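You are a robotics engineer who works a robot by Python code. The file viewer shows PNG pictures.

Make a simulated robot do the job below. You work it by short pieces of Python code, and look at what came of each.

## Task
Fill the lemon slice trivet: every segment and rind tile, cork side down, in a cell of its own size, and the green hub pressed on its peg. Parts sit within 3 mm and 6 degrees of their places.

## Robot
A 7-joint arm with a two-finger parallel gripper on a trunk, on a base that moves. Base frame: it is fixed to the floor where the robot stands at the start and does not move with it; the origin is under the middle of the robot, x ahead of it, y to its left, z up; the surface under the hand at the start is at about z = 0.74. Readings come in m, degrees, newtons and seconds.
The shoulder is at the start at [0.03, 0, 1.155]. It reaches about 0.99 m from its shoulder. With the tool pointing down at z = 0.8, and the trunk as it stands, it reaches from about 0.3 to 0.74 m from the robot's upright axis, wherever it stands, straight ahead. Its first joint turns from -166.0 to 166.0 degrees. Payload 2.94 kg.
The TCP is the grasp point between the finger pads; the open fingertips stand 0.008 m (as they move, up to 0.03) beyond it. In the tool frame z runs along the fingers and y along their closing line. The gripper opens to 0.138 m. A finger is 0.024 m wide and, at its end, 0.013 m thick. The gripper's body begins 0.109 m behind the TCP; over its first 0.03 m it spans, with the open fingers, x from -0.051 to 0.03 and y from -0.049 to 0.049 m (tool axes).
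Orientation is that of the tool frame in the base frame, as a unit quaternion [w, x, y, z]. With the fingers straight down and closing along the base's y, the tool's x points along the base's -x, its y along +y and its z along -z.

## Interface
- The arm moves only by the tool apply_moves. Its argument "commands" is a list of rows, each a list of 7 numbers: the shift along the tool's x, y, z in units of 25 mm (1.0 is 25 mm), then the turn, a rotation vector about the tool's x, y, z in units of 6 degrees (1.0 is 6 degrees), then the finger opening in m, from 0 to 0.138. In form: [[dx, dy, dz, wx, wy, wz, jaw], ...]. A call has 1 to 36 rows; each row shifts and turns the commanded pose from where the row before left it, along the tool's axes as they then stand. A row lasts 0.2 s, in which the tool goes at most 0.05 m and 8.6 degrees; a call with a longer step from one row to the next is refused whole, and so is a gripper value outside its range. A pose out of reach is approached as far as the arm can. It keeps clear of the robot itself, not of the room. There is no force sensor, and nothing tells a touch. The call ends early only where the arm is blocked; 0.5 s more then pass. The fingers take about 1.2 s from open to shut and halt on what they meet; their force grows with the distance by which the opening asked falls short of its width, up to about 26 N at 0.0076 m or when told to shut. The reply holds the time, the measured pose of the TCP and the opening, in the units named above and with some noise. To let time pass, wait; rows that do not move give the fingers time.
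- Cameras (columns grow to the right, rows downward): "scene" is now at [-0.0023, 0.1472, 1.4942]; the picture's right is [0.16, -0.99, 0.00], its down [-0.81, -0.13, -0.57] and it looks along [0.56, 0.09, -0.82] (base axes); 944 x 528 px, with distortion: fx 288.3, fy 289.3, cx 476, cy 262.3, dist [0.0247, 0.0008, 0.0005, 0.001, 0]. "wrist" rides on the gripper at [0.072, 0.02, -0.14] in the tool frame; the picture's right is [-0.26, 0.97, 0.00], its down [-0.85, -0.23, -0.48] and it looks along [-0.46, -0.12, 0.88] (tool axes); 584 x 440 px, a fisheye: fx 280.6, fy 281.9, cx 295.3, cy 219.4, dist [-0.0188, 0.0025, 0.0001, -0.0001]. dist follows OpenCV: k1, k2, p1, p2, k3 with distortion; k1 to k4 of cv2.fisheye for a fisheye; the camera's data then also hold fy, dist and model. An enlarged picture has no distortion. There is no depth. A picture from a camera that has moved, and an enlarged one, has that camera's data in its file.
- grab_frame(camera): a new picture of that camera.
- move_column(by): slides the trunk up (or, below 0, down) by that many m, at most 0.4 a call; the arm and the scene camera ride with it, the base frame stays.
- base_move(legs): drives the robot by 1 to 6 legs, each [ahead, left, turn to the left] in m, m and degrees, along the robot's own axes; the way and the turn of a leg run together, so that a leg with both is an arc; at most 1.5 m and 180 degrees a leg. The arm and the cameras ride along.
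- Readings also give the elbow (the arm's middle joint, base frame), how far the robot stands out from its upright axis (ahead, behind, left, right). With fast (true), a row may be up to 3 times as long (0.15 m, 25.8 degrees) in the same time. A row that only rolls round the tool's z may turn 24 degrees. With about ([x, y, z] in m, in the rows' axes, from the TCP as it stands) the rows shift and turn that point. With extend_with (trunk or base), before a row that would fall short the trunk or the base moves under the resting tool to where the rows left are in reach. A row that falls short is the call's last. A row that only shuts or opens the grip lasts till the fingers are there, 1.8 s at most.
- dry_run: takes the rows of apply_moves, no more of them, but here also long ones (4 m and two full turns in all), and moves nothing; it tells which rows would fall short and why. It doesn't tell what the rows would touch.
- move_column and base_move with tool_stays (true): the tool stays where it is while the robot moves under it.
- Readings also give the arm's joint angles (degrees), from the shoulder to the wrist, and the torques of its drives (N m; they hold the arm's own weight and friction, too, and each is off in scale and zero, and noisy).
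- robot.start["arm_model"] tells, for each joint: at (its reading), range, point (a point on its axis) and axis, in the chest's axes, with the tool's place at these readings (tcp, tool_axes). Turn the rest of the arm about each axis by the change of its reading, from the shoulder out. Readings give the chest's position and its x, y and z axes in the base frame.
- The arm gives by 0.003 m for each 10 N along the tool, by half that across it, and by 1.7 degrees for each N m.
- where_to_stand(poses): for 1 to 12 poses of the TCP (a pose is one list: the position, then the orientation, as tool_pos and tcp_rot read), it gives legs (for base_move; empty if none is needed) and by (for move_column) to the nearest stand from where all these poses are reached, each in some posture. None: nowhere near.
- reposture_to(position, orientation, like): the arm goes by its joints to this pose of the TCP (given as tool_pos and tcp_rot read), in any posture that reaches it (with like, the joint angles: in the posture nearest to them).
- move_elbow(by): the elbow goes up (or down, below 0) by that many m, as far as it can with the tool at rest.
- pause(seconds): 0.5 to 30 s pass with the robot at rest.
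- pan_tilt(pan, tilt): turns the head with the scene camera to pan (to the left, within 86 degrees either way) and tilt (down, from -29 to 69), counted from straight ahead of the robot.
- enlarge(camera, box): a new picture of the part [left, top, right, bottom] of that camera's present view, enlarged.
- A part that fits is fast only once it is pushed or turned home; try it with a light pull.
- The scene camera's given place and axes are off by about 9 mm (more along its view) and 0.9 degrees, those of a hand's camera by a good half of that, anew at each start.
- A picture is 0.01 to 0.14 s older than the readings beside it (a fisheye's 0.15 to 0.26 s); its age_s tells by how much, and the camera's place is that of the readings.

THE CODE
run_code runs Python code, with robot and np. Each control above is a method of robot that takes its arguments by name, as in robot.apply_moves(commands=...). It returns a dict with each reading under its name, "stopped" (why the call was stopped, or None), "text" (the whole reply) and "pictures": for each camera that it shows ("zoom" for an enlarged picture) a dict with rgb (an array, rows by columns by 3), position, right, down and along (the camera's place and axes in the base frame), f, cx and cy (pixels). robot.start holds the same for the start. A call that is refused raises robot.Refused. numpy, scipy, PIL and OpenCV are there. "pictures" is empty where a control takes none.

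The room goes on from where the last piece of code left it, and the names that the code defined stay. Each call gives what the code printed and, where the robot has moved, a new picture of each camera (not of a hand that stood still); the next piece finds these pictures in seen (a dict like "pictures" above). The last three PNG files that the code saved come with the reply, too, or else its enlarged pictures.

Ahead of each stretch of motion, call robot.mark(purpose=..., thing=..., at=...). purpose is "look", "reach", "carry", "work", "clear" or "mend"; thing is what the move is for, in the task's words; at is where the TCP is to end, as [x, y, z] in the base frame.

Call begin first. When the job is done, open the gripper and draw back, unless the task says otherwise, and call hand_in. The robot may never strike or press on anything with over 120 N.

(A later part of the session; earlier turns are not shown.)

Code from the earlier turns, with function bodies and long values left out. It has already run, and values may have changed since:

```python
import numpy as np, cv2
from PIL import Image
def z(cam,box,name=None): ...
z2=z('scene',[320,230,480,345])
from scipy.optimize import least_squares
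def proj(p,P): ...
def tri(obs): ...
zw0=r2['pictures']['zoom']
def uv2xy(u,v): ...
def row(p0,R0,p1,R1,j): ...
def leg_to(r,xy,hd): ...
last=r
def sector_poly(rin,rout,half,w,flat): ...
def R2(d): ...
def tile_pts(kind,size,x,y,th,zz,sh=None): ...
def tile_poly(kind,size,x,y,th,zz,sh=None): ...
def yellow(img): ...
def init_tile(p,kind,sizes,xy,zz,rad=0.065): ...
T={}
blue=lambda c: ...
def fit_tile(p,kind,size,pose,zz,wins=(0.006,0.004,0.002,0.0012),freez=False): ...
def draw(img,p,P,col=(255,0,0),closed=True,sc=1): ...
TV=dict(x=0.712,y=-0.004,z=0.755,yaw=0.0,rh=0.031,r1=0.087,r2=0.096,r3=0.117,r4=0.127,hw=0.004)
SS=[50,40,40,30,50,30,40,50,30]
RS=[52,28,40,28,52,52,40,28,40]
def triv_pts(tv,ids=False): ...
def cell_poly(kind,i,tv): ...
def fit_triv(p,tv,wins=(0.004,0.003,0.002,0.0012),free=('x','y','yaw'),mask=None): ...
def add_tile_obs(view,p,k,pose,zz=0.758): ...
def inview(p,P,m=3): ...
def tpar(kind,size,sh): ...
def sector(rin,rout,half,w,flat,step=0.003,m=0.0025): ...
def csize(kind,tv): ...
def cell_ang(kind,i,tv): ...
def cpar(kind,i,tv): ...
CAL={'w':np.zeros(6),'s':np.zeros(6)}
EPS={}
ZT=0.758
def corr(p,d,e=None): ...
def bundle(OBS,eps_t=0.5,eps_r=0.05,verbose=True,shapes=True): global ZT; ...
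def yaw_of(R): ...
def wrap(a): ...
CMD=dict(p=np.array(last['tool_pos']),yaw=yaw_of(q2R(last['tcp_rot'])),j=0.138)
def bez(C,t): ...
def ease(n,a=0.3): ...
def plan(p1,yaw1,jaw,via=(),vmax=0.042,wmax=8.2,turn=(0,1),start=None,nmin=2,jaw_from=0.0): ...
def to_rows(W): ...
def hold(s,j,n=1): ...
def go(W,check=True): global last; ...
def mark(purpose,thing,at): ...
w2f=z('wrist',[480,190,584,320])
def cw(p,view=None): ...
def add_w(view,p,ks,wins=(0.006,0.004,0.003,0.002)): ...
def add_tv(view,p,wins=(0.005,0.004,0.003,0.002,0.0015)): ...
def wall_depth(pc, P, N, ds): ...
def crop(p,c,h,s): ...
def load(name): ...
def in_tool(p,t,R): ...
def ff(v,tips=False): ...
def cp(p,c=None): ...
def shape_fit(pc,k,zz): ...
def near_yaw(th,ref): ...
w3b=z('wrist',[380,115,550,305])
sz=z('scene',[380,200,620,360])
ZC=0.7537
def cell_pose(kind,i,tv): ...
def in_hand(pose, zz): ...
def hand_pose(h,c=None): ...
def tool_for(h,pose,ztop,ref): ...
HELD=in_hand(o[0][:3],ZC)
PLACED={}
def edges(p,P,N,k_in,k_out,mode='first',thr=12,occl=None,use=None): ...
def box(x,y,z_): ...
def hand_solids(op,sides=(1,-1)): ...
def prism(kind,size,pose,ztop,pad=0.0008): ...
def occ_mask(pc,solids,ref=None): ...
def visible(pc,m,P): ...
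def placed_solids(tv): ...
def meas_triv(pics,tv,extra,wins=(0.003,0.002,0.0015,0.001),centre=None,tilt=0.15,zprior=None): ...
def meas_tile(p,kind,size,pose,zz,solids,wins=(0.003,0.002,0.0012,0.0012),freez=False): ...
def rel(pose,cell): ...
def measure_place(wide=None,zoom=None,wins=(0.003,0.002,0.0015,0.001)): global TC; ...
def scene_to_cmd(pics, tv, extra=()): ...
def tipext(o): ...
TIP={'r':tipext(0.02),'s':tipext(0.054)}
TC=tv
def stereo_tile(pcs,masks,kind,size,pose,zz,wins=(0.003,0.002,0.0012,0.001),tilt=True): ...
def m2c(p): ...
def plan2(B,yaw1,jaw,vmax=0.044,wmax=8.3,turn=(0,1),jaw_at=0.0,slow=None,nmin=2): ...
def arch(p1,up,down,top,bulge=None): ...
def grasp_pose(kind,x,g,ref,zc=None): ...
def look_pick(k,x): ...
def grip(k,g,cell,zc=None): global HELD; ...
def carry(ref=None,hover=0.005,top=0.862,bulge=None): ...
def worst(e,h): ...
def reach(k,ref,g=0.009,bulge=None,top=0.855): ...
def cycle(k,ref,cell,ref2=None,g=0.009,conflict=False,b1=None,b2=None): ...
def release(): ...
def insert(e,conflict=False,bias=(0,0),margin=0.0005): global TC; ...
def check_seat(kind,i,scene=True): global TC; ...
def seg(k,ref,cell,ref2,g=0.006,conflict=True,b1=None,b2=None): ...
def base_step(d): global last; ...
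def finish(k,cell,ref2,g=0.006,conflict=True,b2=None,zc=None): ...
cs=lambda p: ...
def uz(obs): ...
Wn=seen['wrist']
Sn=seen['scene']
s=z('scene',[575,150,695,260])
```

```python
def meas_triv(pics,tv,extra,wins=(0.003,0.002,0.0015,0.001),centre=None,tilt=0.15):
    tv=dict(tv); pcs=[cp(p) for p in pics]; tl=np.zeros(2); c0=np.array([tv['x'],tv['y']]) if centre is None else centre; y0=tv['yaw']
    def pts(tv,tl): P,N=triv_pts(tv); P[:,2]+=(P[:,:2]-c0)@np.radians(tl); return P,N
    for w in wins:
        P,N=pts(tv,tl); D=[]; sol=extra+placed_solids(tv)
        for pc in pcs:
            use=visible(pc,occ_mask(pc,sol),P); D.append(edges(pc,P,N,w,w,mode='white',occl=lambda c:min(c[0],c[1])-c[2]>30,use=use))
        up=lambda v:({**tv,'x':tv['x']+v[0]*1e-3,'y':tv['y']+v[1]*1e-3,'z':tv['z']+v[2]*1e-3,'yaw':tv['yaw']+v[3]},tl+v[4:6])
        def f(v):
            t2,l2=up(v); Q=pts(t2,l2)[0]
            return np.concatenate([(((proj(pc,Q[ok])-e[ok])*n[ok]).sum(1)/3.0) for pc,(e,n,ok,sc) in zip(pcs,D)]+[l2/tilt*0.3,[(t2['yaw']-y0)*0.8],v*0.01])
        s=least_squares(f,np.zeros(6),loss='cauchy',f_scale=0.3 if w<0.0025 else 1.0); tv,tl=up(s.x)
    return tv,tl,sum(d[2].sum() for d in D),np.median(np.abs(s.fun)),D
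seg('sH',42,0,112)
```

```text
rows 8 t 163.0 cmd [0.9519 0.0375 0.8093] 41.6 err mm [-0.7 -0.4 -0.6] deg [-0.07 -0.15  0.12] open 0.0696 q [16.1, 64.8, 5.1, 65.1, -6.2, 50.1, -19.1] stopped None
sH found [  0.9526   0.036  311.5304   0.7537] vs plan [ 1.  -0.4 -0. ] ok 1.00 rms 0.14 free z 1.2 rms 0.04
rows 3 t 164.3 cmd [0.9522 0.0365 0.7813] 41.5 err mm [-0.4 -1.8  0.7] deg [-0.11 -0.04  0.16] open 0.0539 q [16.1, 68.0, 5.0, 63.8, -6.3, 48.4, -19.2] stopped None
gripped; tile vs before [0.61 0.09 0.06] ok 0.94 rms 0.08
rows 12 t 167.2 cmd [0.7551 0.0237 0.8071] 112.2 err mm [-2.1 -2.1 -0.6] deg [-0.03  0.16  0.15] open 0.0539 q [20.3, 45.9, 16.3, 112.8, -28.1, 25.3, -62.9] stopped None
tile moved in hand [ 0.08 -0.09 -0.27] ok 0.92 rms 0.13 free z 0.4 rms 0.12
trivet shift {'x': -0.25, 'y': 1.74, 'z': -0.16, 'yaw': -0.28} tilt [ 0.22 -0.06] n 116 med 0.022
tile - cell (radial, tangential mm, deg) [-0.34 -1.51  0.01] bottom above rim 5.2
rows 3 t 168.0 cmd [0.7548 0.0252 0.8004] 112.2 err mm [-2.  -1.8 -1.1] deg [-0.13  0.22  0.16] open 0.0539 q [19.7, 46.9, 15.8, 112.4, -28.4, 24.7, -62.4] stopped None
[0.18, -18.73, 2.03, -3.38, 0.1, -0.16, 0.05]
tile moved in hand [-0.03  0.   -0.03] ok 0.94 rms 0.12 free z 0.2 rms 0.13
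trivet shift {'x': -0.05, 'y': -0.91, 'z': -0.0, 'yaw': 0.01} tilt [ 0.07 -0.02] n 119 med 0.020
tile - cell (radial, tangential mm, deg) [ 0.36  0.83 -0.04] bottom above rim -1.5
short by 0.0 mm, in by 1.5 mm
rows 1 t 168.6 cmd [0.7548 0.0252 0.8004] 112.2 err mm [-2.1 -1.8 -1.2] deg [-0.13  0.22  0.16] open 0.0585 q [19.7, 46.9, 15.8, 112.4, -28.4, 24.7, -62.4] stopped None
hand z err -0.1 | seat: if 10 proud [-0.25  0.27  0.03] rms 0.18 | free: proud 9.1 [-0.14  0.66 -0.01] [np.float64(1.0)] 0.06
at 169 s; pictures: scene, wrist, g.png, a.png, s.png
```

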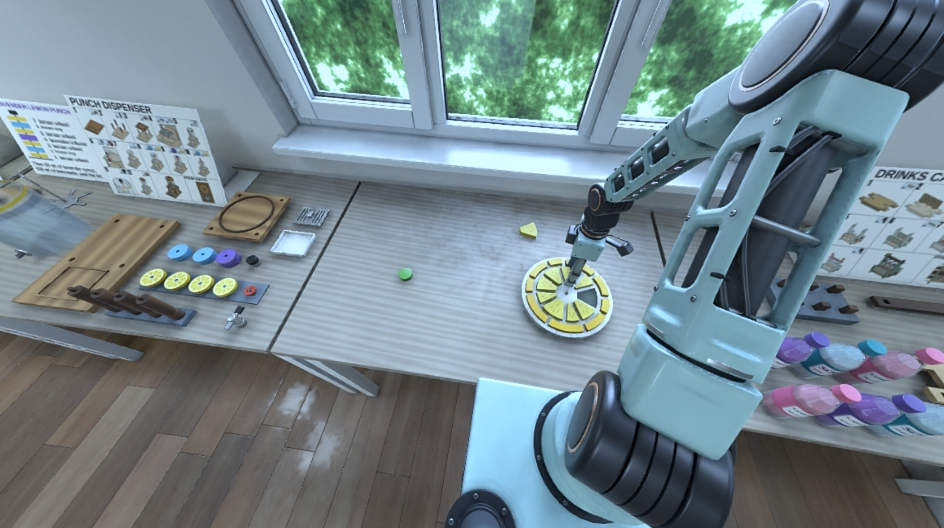

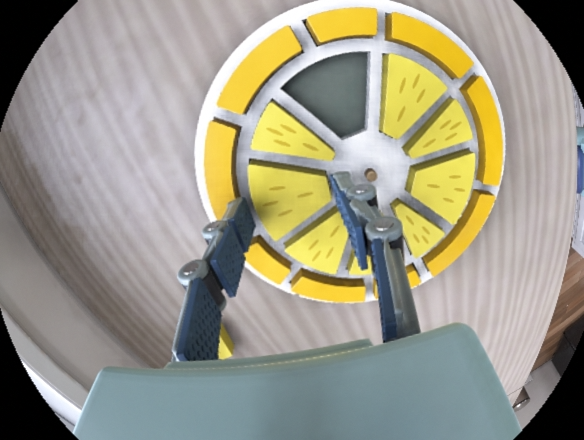

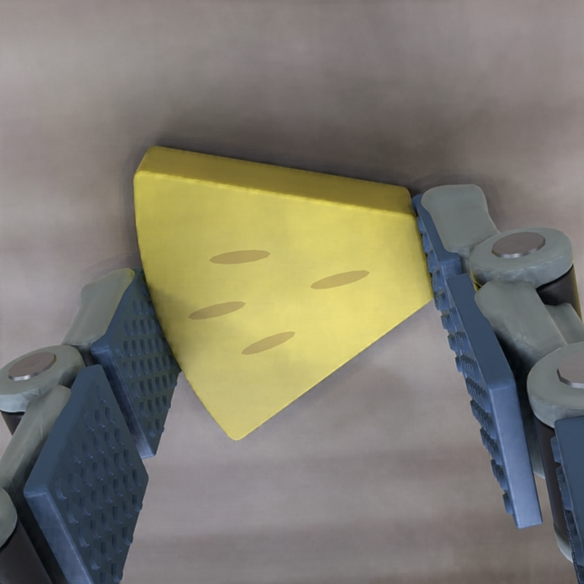

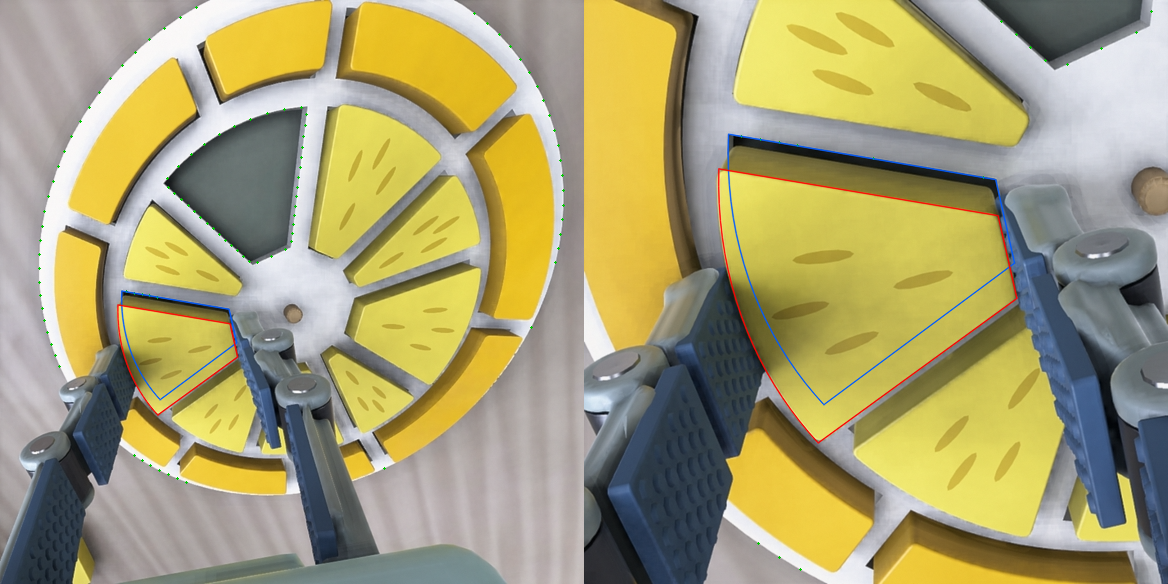

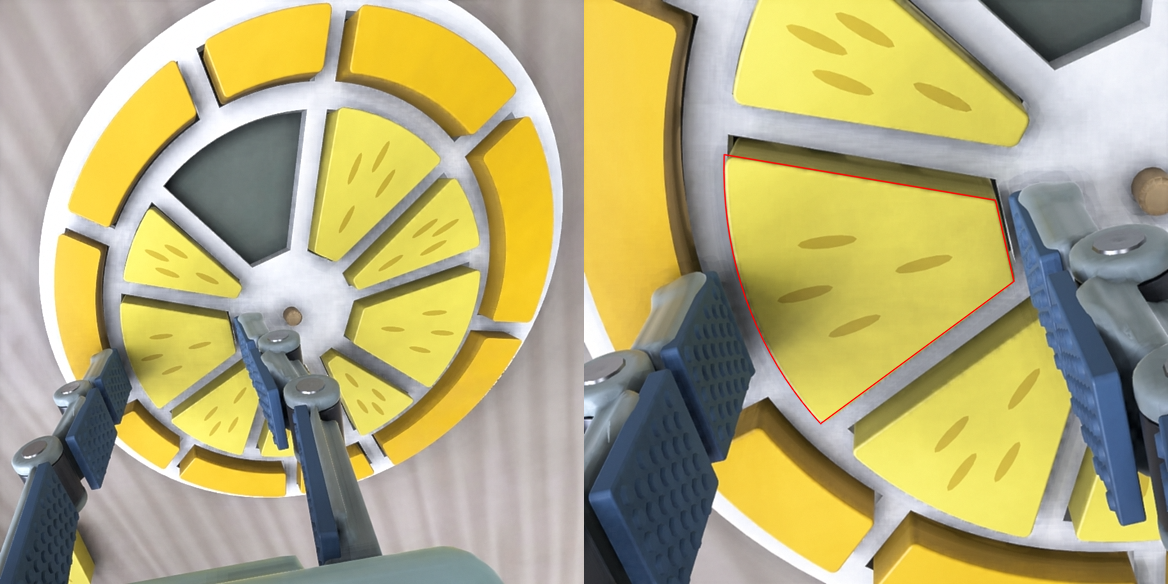

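```python
OFFS={}
def survey(pics,tv,solids,store=True):
    out={}
    for (kd,i) in sorted(PLACED):
        size=(SS if kd=='s' else RS)[i]; cell=cell_pose(kd,i,tv); pcs=[cp(p) for p in pics]; ms=[occ_mask(pc,solids) for pc in pcs]
        os_=[meas_tile(p,kd,size,cell,tv['z']+0.0097,solids,wins=(0.0025,0.0015,0.001)) for p in pics]; os_=[o for o in os_ if o]
        if not os_: continue
        o=max(os_,key=lambda o:o[1]); out[kd,i]=(rel(o[0],cell),o[1],o[2]); print(kd,i,out[kd,i][0].round(2),'ok %.2f rms %.2f'%o[1:3])
        if store and o[1]>0.8 and o[2]<0.35: OFFS[kd,i]=out[kd,i][0]
    return out
wd=z('wrist',[180,0,520,330]); wd2=z('wrist',[330,0,520,230]); wd3=z('wrist',[190,0,400,200]); zm=z('wrist',[212,125,372,285])
tv=meas_triv([wd,wd2,wd3],TC,hand_solids(last['opening']))[0]
survey([wd,wd2,wd3],tv,hand_solids(last['opening']))
def tile_marks(tv):
    P=[];N=[]
    for (kd,i),o in OFFS.items():
        c=cell_pose(kd,i,tv); p_,n_=tile_pts(kd,(SS if kd=='s' else RS)[i],*(c[:2]+R2(c[2])@o[:2]*1e-3),c[2]+o[2],tv['z']+0.0097); P.append(p_[::2]);N.append(n_[::2])
    return np.vstack(P),np.vstack(N)
def meas_triv(pics,tv,extra,wins=(0.003,0.002,0.0015,0.001),centre=None,tilt=0.15):
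    tv=dict(tv); pcs=[cp(p) for p in pics]; tl=np.zeros(2); c0=np.array([tv['x'],tv['y']]) if centre is None else centre; y0=tv['yaw']
    def pts(tv,tl):
        o=[triv_pts(tv),tile_marks(tv)]
        for P,N in o: P[:,2]+=(P[:,:2]-c0)@np.radians(tl)
        return o
    for w in wins:
        (P,N),(P2,N2)=pts(tv,tl); D=[];D2=[]; sol=extra+placed_solids(tv)
        for pc in pcs:
            D.append(edges(pc,P,N,w,w,mode='white',occl=lambda c:min(c[0],c[1])-c[2]>30,use=visible(pc,occ_mask(pc,sol),P)))
            D2.append(edges(pc,P2,N2,min(w,0.003),min(w,0.003),use=visible(pc,occ_mask(pc,extra),P2),thr=8))
        up=lambda v:({**tv,'x':tv['x']+v[0]*1e-3,'y':tv['y']+v[1]*1e-3,'z':tv['z']+v[2]*1e-3,'yaw':tv['yaw']+v[3]},tl+v[4:6])
        def f(v):
            t2,l2=up(v); (Q,_),(Q2,_)=pts(t2,l2)
            return np.concatenate([(((proj(pc,Q[ok])-e[ok])*n[ok]).sum(1)/3.0) for pc,(e,n,ok,sc) in zip(pcs,D)]+[(((proj(pc,Q2[ok])-e[ok])*n[ok]).sum(1)/8.0) for pc,(e,n,ok,sc) in zip(pcs,D2)]+[l2/tilt*0.3,[(t2['yaw']-y0)*0.8],v*0.01])
        s=least_squares(f,np.zeros(6),loss='cauchy',f_scale=0.3 if w<0.0025 else 1.0); tv,tl=up(s.x)
    return tv,tl,(sum(d[2].sum() for d in D),sum(d[2].sum() for d in D2)),np.median(np.abs(s.fun)),D
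pegpic=z('wrist',[345,150,395,200]); pegcmd=dict(CMD); pegtv=dict(tv)
reach('sF',44,0.006); grip('sF',0.006,7); e=carry(32)
```

```text
r 0 [ 0.96 -0.34 -0.15] ok 0.61 rms 0.13
r 1 [ 0.43 -0.27  1.33] ok 0.68 rms 0.18
r 2 [-0.11 -0.26  0.37] ok 0.56 rms 0.47
r 4 [-0.14  0.62  0.36] ok 1.00 rms 0.34
r 5 [-0.82  0.04  0.2 ] ok 1.00 rms 0.18
r 6 [ 0.12 -0.12  0.21] ok 1.00 rms 0.03
r 7 [ 0.03 -0.57  0.11] ok 1.00 rms 0.09
r 8 [0.54 0.32 0.16] ok 1.00 rms 0.15
s 0 [0.19 0.05 0.27] ok 0.92 rms 0.18
s 1 [ 0.59 -0.77 -0.93] ok 0.79 rms 0.99
s 3 [ 0.38  1.   -0.06] ok 0.57 rms 0.53
s 4 [-0.18 -0.17  0.81] ok 1.00 rms 0.44
s 5 [-0.88  0.34  1.36] ok 1.00 rms 0.06
s 6 [-0.28  0.83 -1.53] ok 1.00 rms 0.12
s 8 [-0.07 -0.07  0.59] ok 1.00 rms 0.13
rows 11 t 171.3 cmd [0.8273 0.2233 0.8093] 43.9 err mm [-2.7 -1.4 -1.8] deg [-0.26  0.02 -0.1 ] open 0.0695 q [-5.4, 62.2, 3.5, 70.8, -4.5, 47.3, -1.2] stopped None
sF found [  0.8287   0.2212 314.139    0.7537] vs plan [ 1.9 -0.4  0.2] ok 1.00 rms 0.07 free z 0.5 rms 0.04
rows 3 t 172.9 cmd [0.8283 0.2216 0.7813] 44.1 err mm [-0.8 -1.2 -1.2] deg [-0.26  0.02 -0.09] open 0.0538 q [-5.2, 65.5, 3.4, 69.4, -4.6, 45.5, -1.5] stopped None
gripped; tile vs before [0.88 1.15 0.09] ok 0.94 rms 0.17
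rows 10 t 175.3 cmd [ 0.7307 -0.0467  0.8069] 31.9 err mm [-2.  -3.7 -1.7] deg [0.05 0.25 0.27] open 0.0538 q [16.0, 41.1, 1.5, 122.6, -3.1, 16.5, -11.6] stopped None
tile moved in hand [-0.02  0.01 -0.04] ok 0.94 rms 0.10 free z 0.7 rms 0.05
trivet shift {'x': 1.8, 'y': 0.63, 'z': -0.64, 'yaw': -0.07} tilt [ 0.42 -0.08] n (np.int64(69), np.int64(264)) med 0.054
tile - cell (radial, tangential mm, deg) [-0.44 -1.78  0.03] bottom above rim 5.6
at 175 s; pictures: scene, wrist, p.png, g.png, a.png
```

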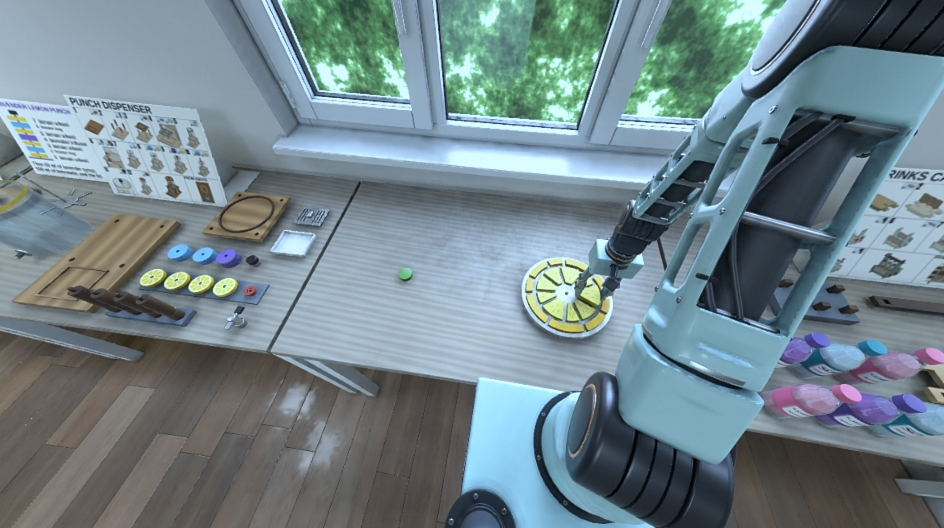

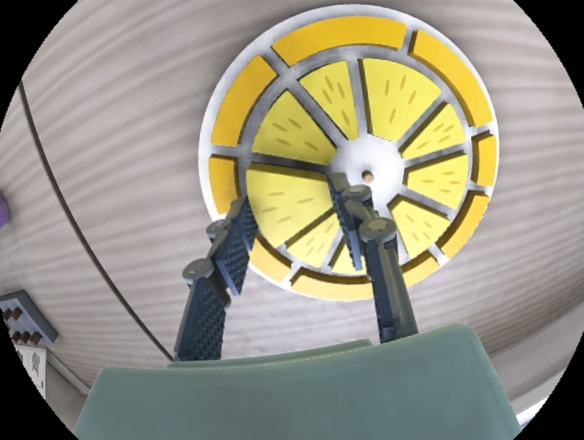

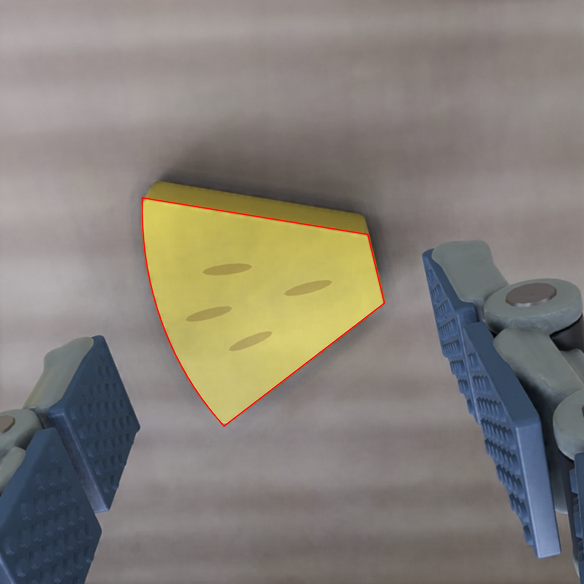

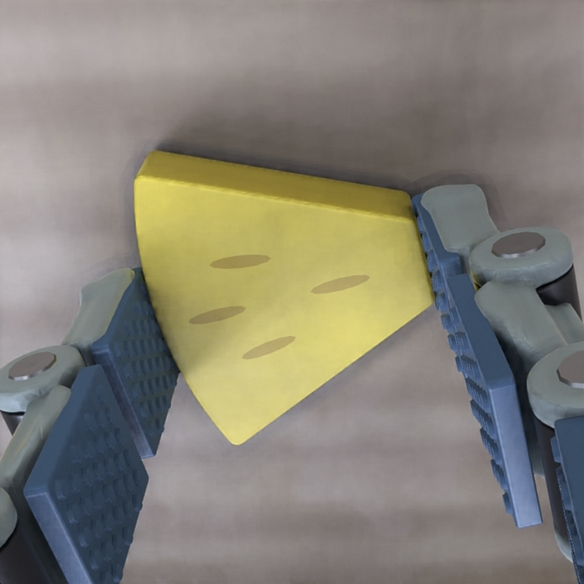

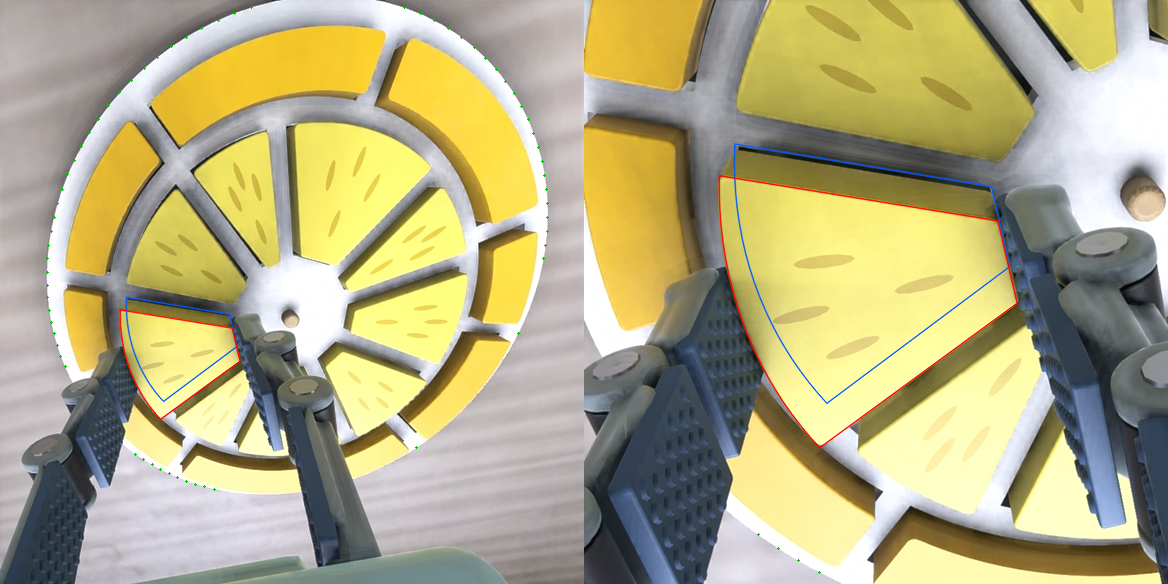

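```python
e=insert(e,True)
assert worst(e,HELD)<1.3 and HELD['depth']>-0.0015
release(); check_seat('s',7)
pegpic2=z('wrist',[345,150,395,200]); pegcmd2=dict(CMD)
sp=z('scene',[550,280,584,304]); Image.fromarray(sp['rgb']).save('b.png')
```

```text
rows 3 t 176.3 cmd [ 0.7325 -0.0461  0.7998] 31.9 err mm [-1.9 -3.  -1.3] deg [-0.06  0.22  0.3 ] open 0.0538 q [15.8, 42.4, 1.3, 121.8, -3.1, 16.0, -11.5] stopped None
[0.85, -16.67, 0.72, -3.12, 0.13, -0.09, -0.08]
tile moved in hand [ 0.01 -0.01  0.02] ok 0.92 rms 0.11 free z 0.7 rms 0.06
trivet shift {'x': -0.01, 'y': -0.83, 'z': 0.65, 'yaw': -0.05} tilt [0.33 0.02] n (np.int64(62), np.int64(253)) med 0.046
tile - cell (radial, tangential mm, deg) [-0.69  0.48  0.07] bottom above rim -2.2
short by -0.7 mm, in by 2.2 mm
rows 1 t 176.9 cmd [ 0.7325 -0.0461  0.7998] 31.9 err mm [-1.8 -3.1 -1. ] deg [-0.06  0.22  0.3 ] open 0.0582 q [15.7, 42.4, 1.3, 121.8, -3.1, 16.0, -11.4] stopped None
hand z err -1.4 | seat: if 10 proud [-0.98 -0.1   0.  ] rms 0.19 | free: proud 8.7 [-0.75  0.44  0.01] [np.float64(1.0)] 0.02
at 177 s; pictures: scene, wrist, a.png, s.png, b.png
```

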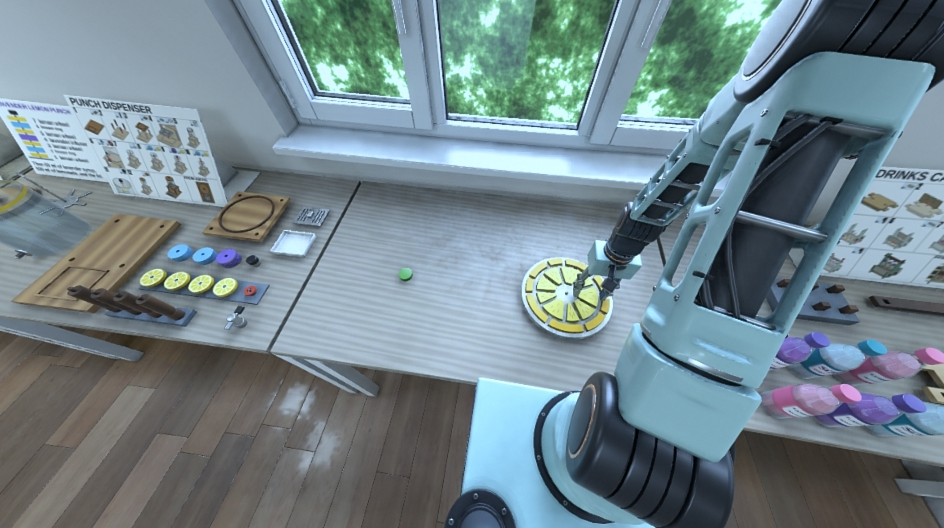

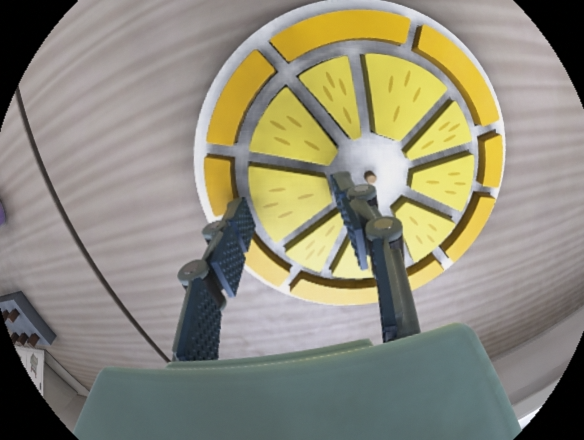

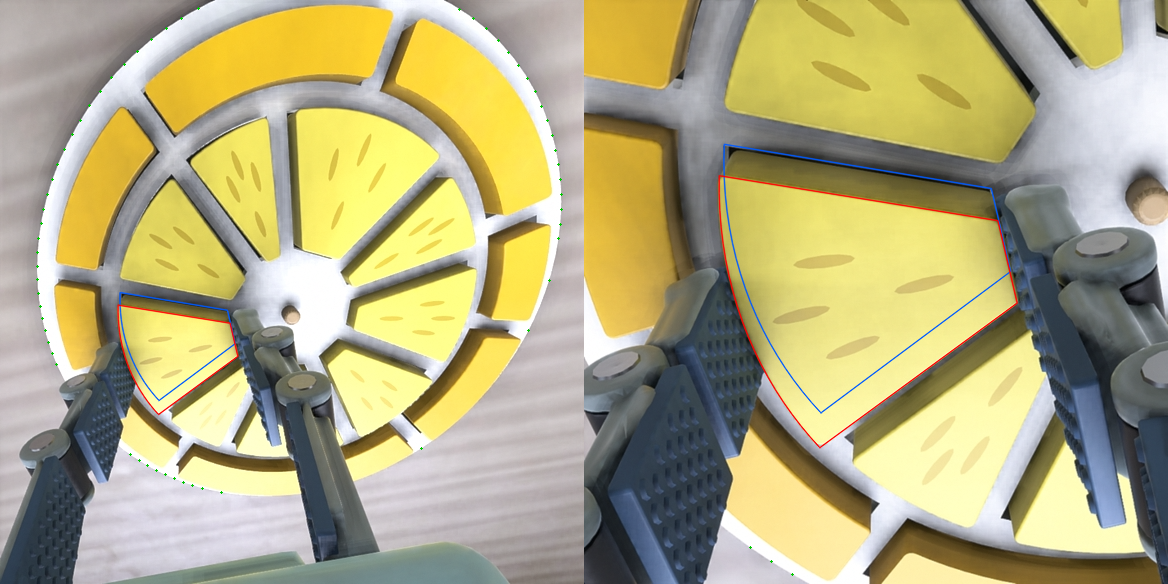

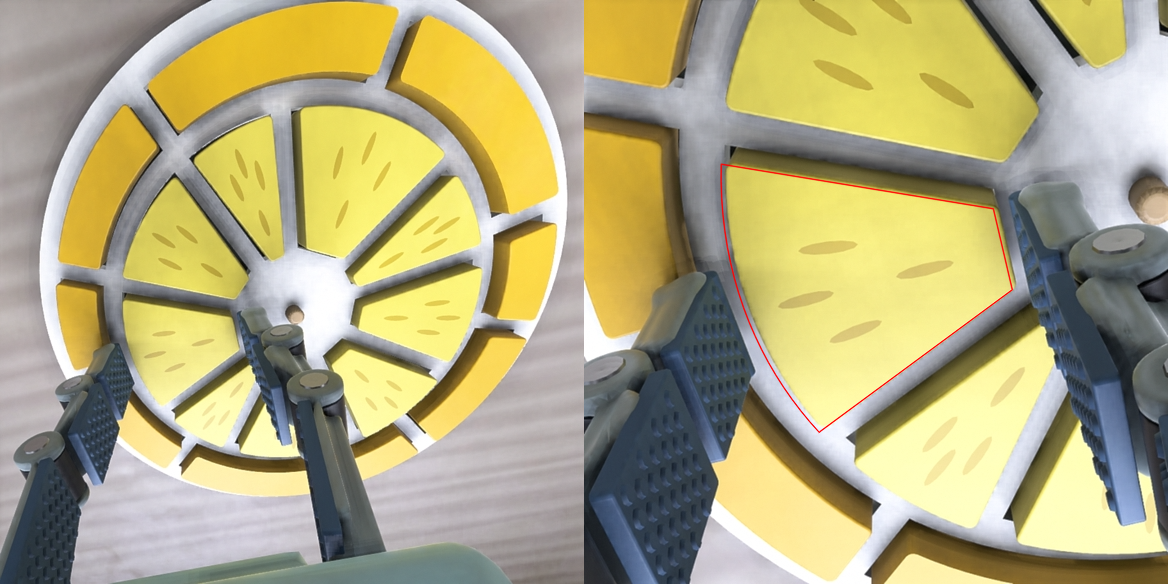

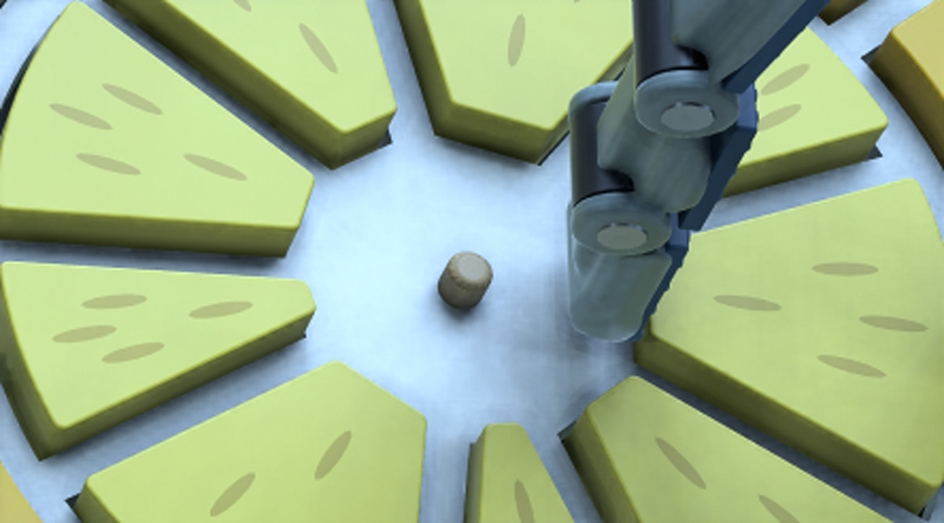

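```python
def circ(x,y,zz,r,n=60):
    t=np.linspace(0,2*np.pi,n,endpoint=False); d=np.c_[np.cos(t),np.sin(t),np.zeros(n)]; return np.array([x,y,zz])+d*r,d
def fit_circle(pcs,x0,free=(1,1,1,1),wins=(0.003,0.002,0.0012),masks=None,thr=6):
    x=np.array(x0,float); fr=np.array(free)*1e-3
    for w in wins:
        P,N=circ(*x); D=[edges(pc,P,N,w,w,mode='green',thr=thr,use=None if masks is None else visible(pc,masks[i],P)) for i,pc in enumerate(pcs)]
        f=lambda v:np.concatenate([((proj(pc,circ(*(x+v*fr))[0][ok])-e[ok])*n[ok]).sum(1)/sc[ok]*1000 for pc,(e,n,ok,sc) in zip(pcs,D)]+[v*0.01])
        so=least_squares(f,np.zeros(4),loss='soft_l1',f_scale=0.2); x=x+so.x*fr
    return x,[d[2].mean().round(2) for d in D],np.median(np.abs(so.fun)).round(3)
pcs=[cw(w3b,'w3'),corr(z2,CAL['s'],EPS['s0']),cw(w2f,'w2'),corr(sz,CAL['s'],EPS['s4'])]
X,rs=tri([(pcs[0],np.array([485,508.])),(pcs[1],np.array([556,162.]))]); print(X,rs)
hb,oks,med=fit_circle(pcs,[X[0],X[1],X[2],0.02]); print(hb,'top vs tiles %.1f'%((hb[2]-ZT)*1000),oks,med)
ims=[]
for pc in pcs[:2]:
    im=pc['rgb'].copy(); c=proj(pc,hb[:3]); x0,y0=int(c[0]-75),int(c[1]-75); big=cv2.resize(im,None,fx=4,fy=4,interpolation=cv2.INTER_CUBIC)
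    draw(big,pc,circ(*hb)[0],sc=4); draw(big,pc,circ(hb[0],hb[1],ZT-0.018,hb[3])[0],(0,0,255),sc=4)
    big=cv2.copyMakeBorder(big,0,400,0,400,0); ims.append(big[y0*4:y0*4+600,x0*4:x0*4+600])
Image.fromarray(np.hstack(ims)).save('a.png')
ims=[]
for pc,tv_ in ((cw(zw0,'w0'),TV),(cp(pegpic,pegcmd),pegtv)):
    c=proj(pc,np.array([tv_['x'],tv_['y'],tv_['z']+0.004])); k=10 if pc['f']<1500 else 3; hh=300//k; big=cv2.resize(pc['rgb'],None,fx=k,fy=k,interpolation=cv2.INTER_CUBIC)
    draw(big,pc,circ(tv_['x'],tv_['y'],tv_['z'],0.004)[0],(0,0,255),sc=k); draw(big,pc,circ(tv_['x'],tv_['y'],tv_['z']+0.008,0.003)[0],sc=k)
    x0,y0=int(c[0]-hh),int(c[1]-hh); ims.append(big[y0*k:y0*k+600,x0*k:x0*k+600])
Image.fromarray(np.hstack(ims)).save('b.png')
```

```text
[0.4452 0.3986 0.7447] [array([-0.1,  1.5]), array([-0.1,  1. ])]
[0.4451 0.3985 0.7472 0.0195] top vs tiles -4.8 [np.float64(1.0), np.float64(1.0), np.float64(1.0), np.float64(1.0)] 0.128
at 177 s; pictures: a.png, b.png
```

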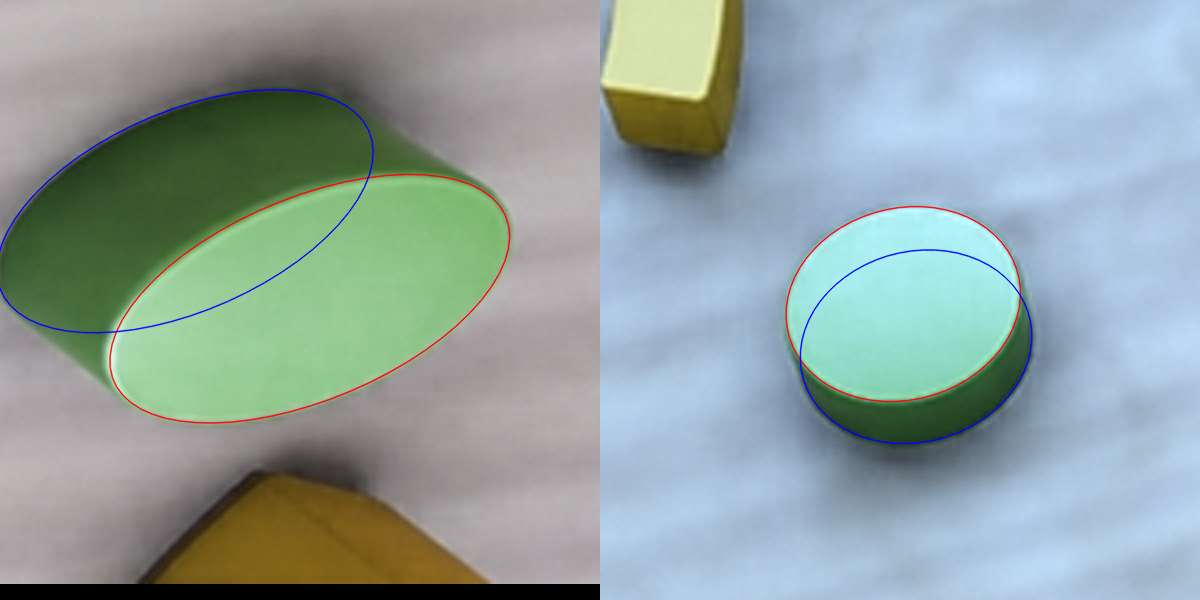

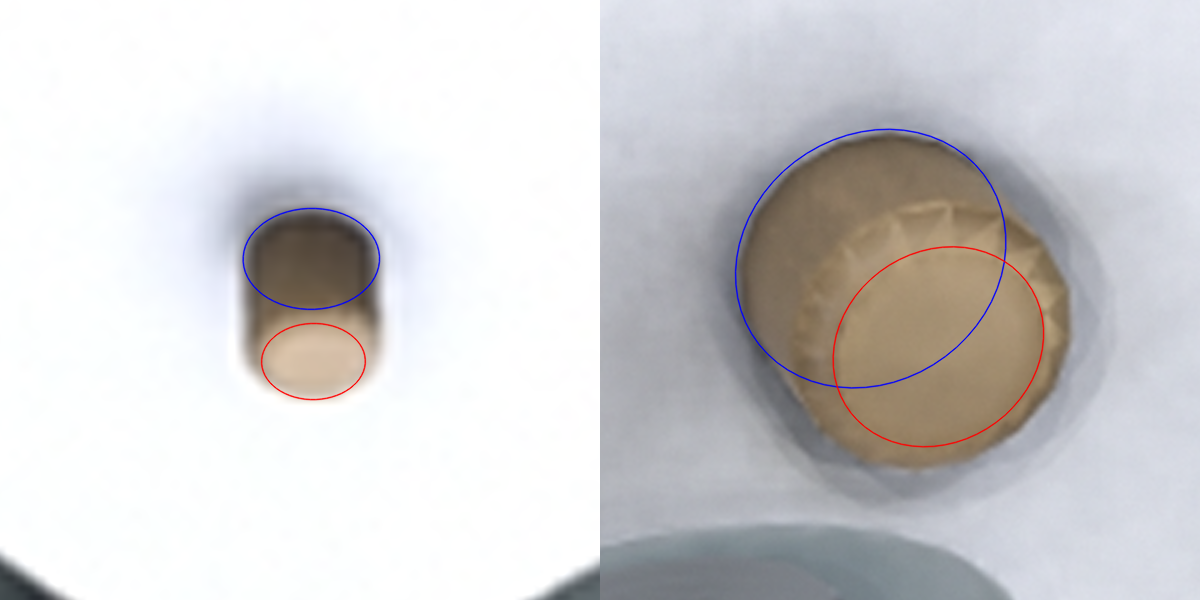

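```python
HH=0.0132; ZH=ZC-0.0048; RH=0.0195; TIP['h']=tipext(0.04)
hx=m2c(np.r_[hb[:2],0])[:2]+[-0.001,0]
hp=np.r_[hx,ZH+TIP['h']+0.022]; mark('reach','green hub',np.r_[hx,ZH+TIP['h']-0.0065])
go(plan2(arch(hp,0.014,0.004,0.845),45,0.056,turn=(0.016,0.004)))
p=z('wrist',[212,105,382,275]); pc=cp(p); m=[occ_mask(pc,hand_solids(0.056))]
o1=fit_circle([pc],[hx[0],hx[1],ZH,RH],free=(1,1,0,0),wins=(0.006,0.004,0.002,0.0012),masks=m); o2=fit_circle([pc],o1[0],free=(1,1,0,1),masks=m); print(o1,o2,hx)
im=p['rgb'].copy(); draw(im,pc,circ(*o2[0])[0]); draw(im,pc,circ(*o2[0][:2],ZH-HH,0.02)[0],(0,0,255)); Image.fromarray(im).save('p.png')
sv=z('scene',[505,240,630,350]); Image.fromarray(sv['rgb']).save('v.png')
```

```text
rows 15 t 180.4 cmd [0.4457 0.4011 0.8048] 45.0 err mm [-1.5 -1.3 -1.6] deg [-0.36 -0.03  0.18] open 0.0555 q [-49.6, 57.9, -1.5, 81.3, 1.9, 41.1, 34.8] stopped None
(array([0.4467, 0.402 , 0.7489, 0.0195]), [np.float64(1.0)], np.float64(0.205)) (array([0.4467, 0.402 , 0.7489, 0.0197]), [np.float64(1.0)], np.float64(0.066)) [0.4457 0.4011]
at 180 s; pictures: scene, wrist, p.png, v.png
```

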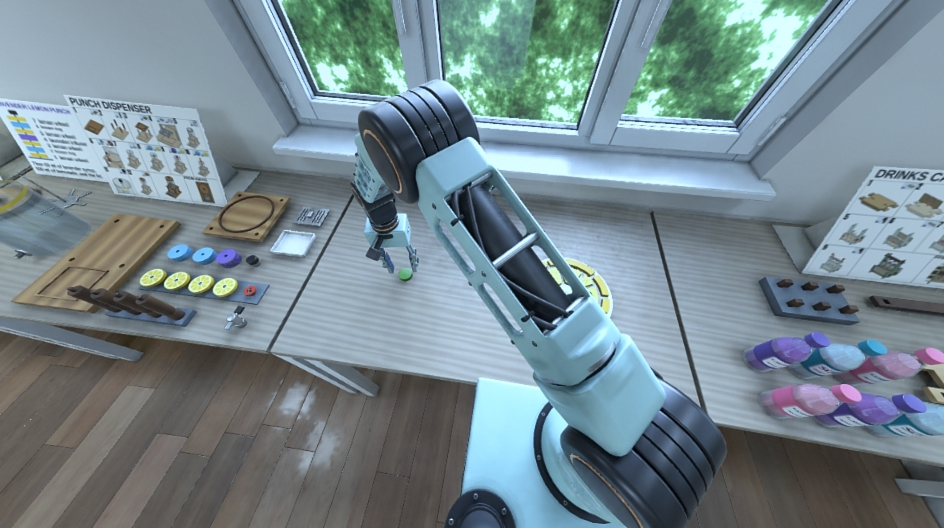

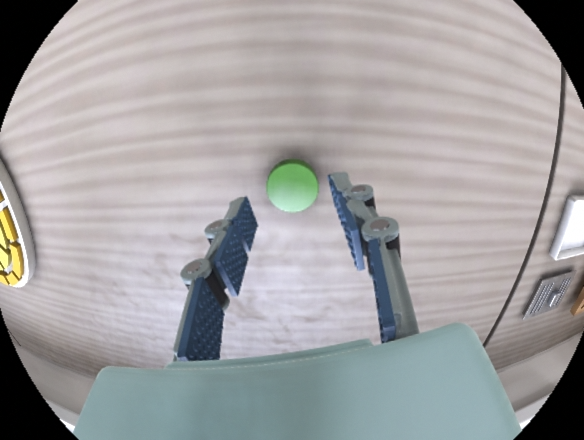

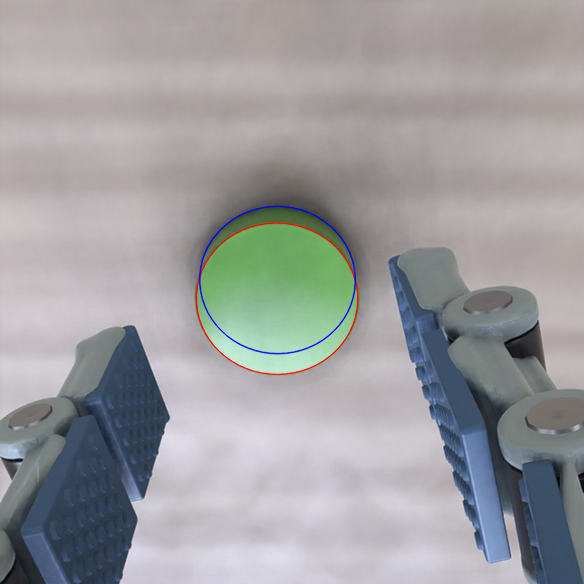

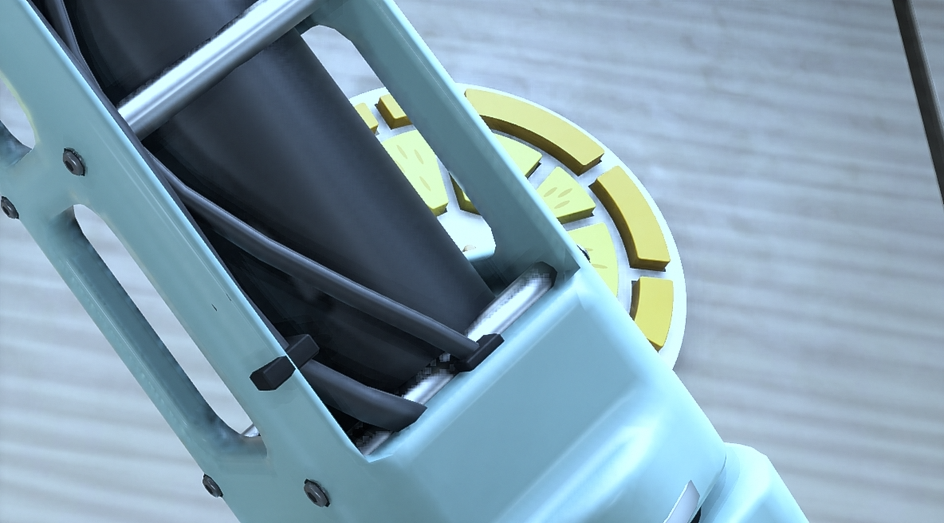

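```python
zh=ZH+0.0008; RH=0.0197; o=fit_circle([pc],[*o2[0][:2],zh,RH],free=(1,1,0,1),masks=m)[0]; RH=o[3]; gH=0.006
pg=np.r_[o[:2],zh-gH+TIP['h']]; mark('reach','green hub',pg)
W=plan(pg,CMD['yaw'],CMD['j'],via=[pg+[0,0,0.025]],vmax=0.016); W+=hold(W[-1],0.037,1); go(W)
assert last['opening']>0.038
def meas_hub(x,zz):
    p=z('wrist',[232,145,352,265]); pc=cp(p); m=[occ_mask(pc,hand_solids(last['opening'],(1,)))]
    a=fit_circle([pc],[x[0],x[1],zz,RH],free=(1,1,0,1),masks=m,wins=(0.003,0.002,0.0012)); return a,p
a,p=meas_hub(o,zh); print(a); Image.fromarray(p['rgb']).save('g.png')
HUB=in_hand(np.r_[a[0][:2],0],zh); print(HUB)
def hub_tool(xy,ztop): return np.r_[xy-R2(CMD['yaw'])@HUB['xy'],ztop-HUB['dz']]
TC['z']=0.7562
p1=hub_tool(np.array([TC['x'],TC['y']]),TC['z']+HH+0.008+0.004); mark('carry','green hub',p1-[0,0,0.009])
go(plan2(arch(p1,0.02,0.01,0.862),CMD['yaw'],CMD['j']))
def meas_hub_place():
    global TC
    pose,zt=hand_pose(HUB); a,p=meas_hub(pose,zt); print('hub moved',((a[0][:2]-pose[:2])*1000).round(2),'r %.2f'%(a[0][3]*1000),a[1:]); HUB.update(in_hand(np.r_[a[0][:2],0],zt))
    pics=[z('wrist',[125,10,455,340]),z('wrist',[130,20,310,200]),z('wrist',[275,20,455,200])]
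    hubsolid=[np.vstack([circ(*a[0][:2],zt,0.021)[0],circ(*a[0][:2],zt-HH,0.021)[0]])]
    tv,tl,n,med,D=meas_triv(pics,TC,hand_solids(last['opening'])+hubsolid,wins=(0.004,0.003,0.002,0.0012))
    print('trivet shift',{k:round(float(tv[k]-TC[k])*(1 if k=='yaw' else 1000),2) for k in('x','y','z','yaw')},'tilt',tl.round(2),n,'med %.3f'%med); TC=tv
    e=(a[0][:2]-[tv['x'],tv['y']])*1000; print('hub - peg',e.round(2),'bottom above rim %.1f'%((zt-HH-tv['z'])*1000))
    im=pics[0]['rgb'].copy(); draw(im,cp(pics[0]),circ(tv['x'],tv['y'],tv['z'],tv['r4'])[0]); im2=p['rgb'].copy(); draw(im2,cp(p),circ(*a[0])[0]); draw(im2,cp(p),circ(tv['x'],tv['y'],tv['z'],0.004)[0],(0,0,255))
    Image.fromarray(np.hstack([im,im2])).save('a.png'); return e
e=meas_hub_place()
sp=z('scene',[547,275,591,307]); Image.fromarray(sp['rgb']).save('b.png')
```

```text
rows 3 t 181.7 cmd [0.4464 0.4018 0.7776] 45.0 err mm [-2.  -2.7 -1.3] deg [-0.26  0.02  0.18] open 0.0395 q [-49.4, 61.2, -1.4, 80.1, 1.9, 39.0, 34.6] stopped None
(array([0.4475, 0.4018, 0.7497, 0.0196]), [np.float64(0.92)], np.float64(0.056))
{'xy': array([ 0.0008, -0.0008]), 'th': np.float64(-45.0), 'dz': np.float64(-0.027895672932896076)}
rows 14 t 184.9 cmd [0.702  0.0026 0.8093] 45.0 err mm [-0.6 -1.2 -1.5] deg [-0.09  0.21  0.18] open 0.0395 q [7.9, 40.4, 2.0, 123.8, -5.1, 16.0, -14.2] stopped None
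hub moved [-0.01  0.21] r 19.68 ([np.float64(0.9)], np.float64(0.101))
trivet shift {'x': -0.55, 'y': -0.15, 'z': 0.8, 'yaw': 0.06} tilt [0.53 0.16] (np.int64(151), np.int64(384)) med 0.052
hub - peg [0.54 0.36] bottom above rim 11.2
at 185 s; pictures: scene, wrist, g.png, a.png, b.png
```

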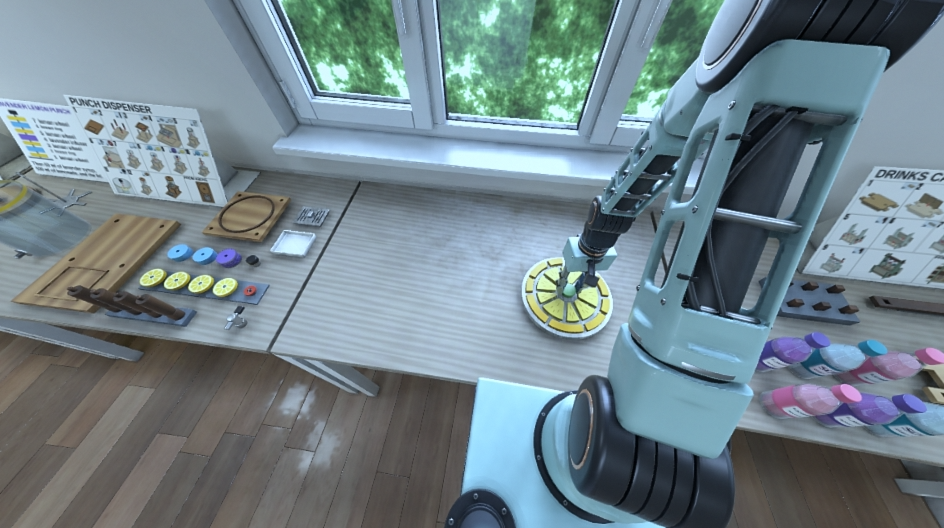

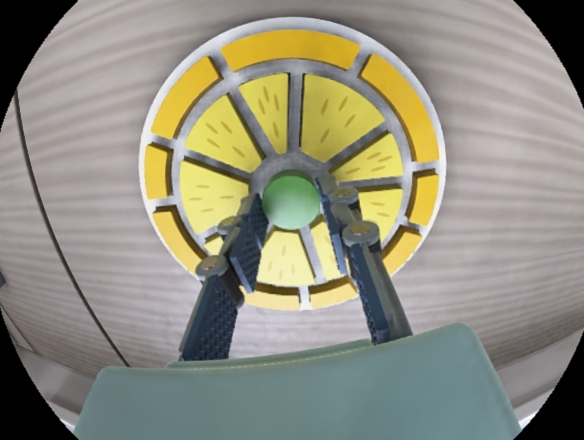

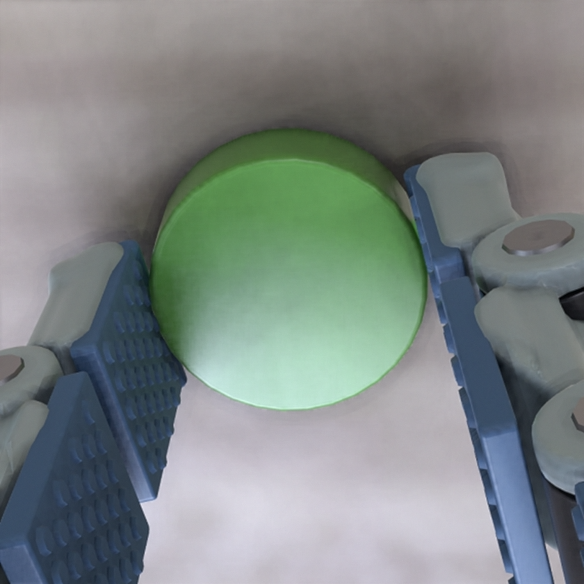

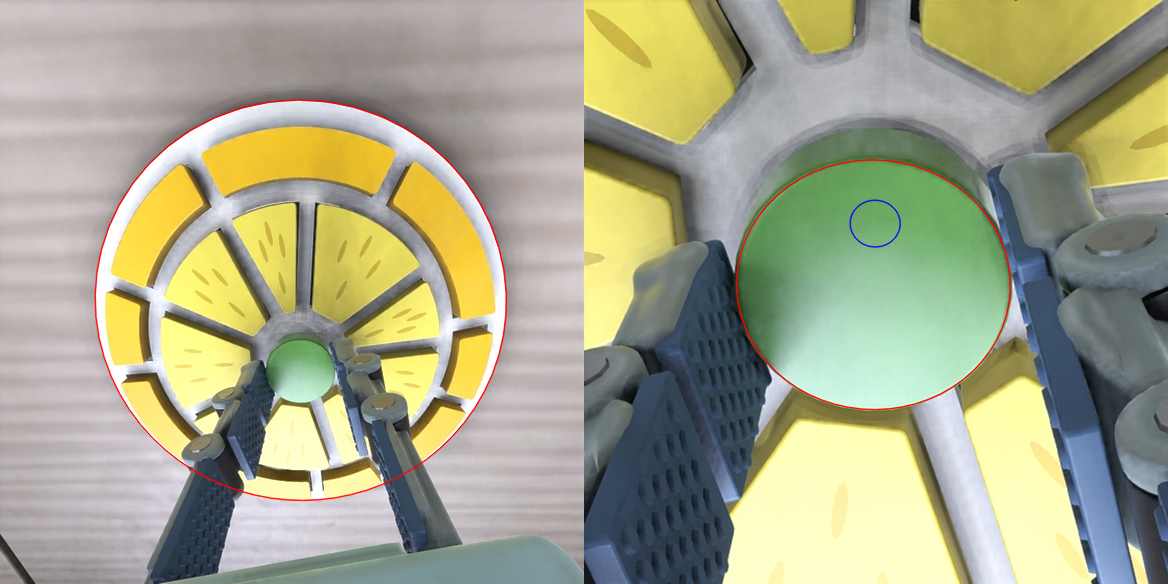

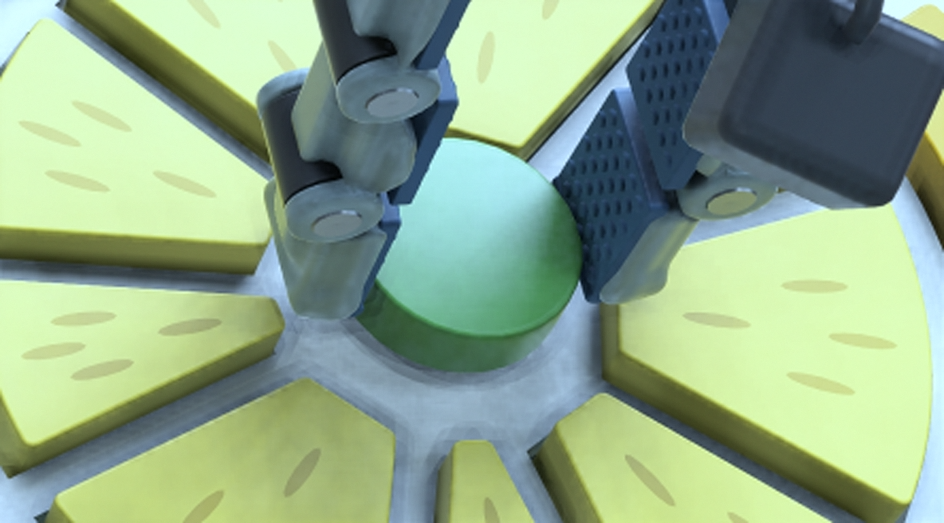

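```python
z0=TC['z']; c0=np.array([TC['x'],TC['y']]); print(last['joint torques'])
p1=hub_tool(c0,z0+0.0097+gH+0.0007); dd=CMD['p'][2]-p1[2]
mark('carry','green hub',p1)
go([dict(p=np.r_[p1[:2],CMD['p'][2]-f],yaw=CMD['yaw'],j=CMD['j']) for f in (0.0018,0.005,dd-0.0006,dd)]); print(last['joint torques'])
e=meas_hub_place(); print('short %.1f'%((z0-TC['z'])*1000))
sp=z('scene',[547,275,591,307]); Image.fromarray(sp['rgb']).save('b.png')
```

```text
[-0.18, -16.69, 0.6, -2.76, 0.09, -0.12, 0.04]
rows 4 t 186.0 cmd [0.7014 0.0022 0.8013] 45.0 err mm [-0.9 -1.2 -1.1] deg [-0.15  0.06  0.03] open 0.0395 q [7.6, 41.6, 1.7, 123.8, -5.2, 14.8, -14.0] stopped None
[0.52, -15.92, 0.47, -2.32, 0.13, -0.16, 0.01]
hub moved [-0.05  0.01] r 19.62 ([np.float64(0.9)], np.float64(0.135))
trivet shift {'x': -0.26, 'y': -0.04, 'z': -0.3, 'yaw': 0.05} tilt [0.3  0.28] (np.int64(147), np.int64(381)) med 0.051
hub - peg [0.21 0.05] bottom above rim 3.5
short 0.3
at 186 s; pictures: scene, wrist, a.png, b.png
```

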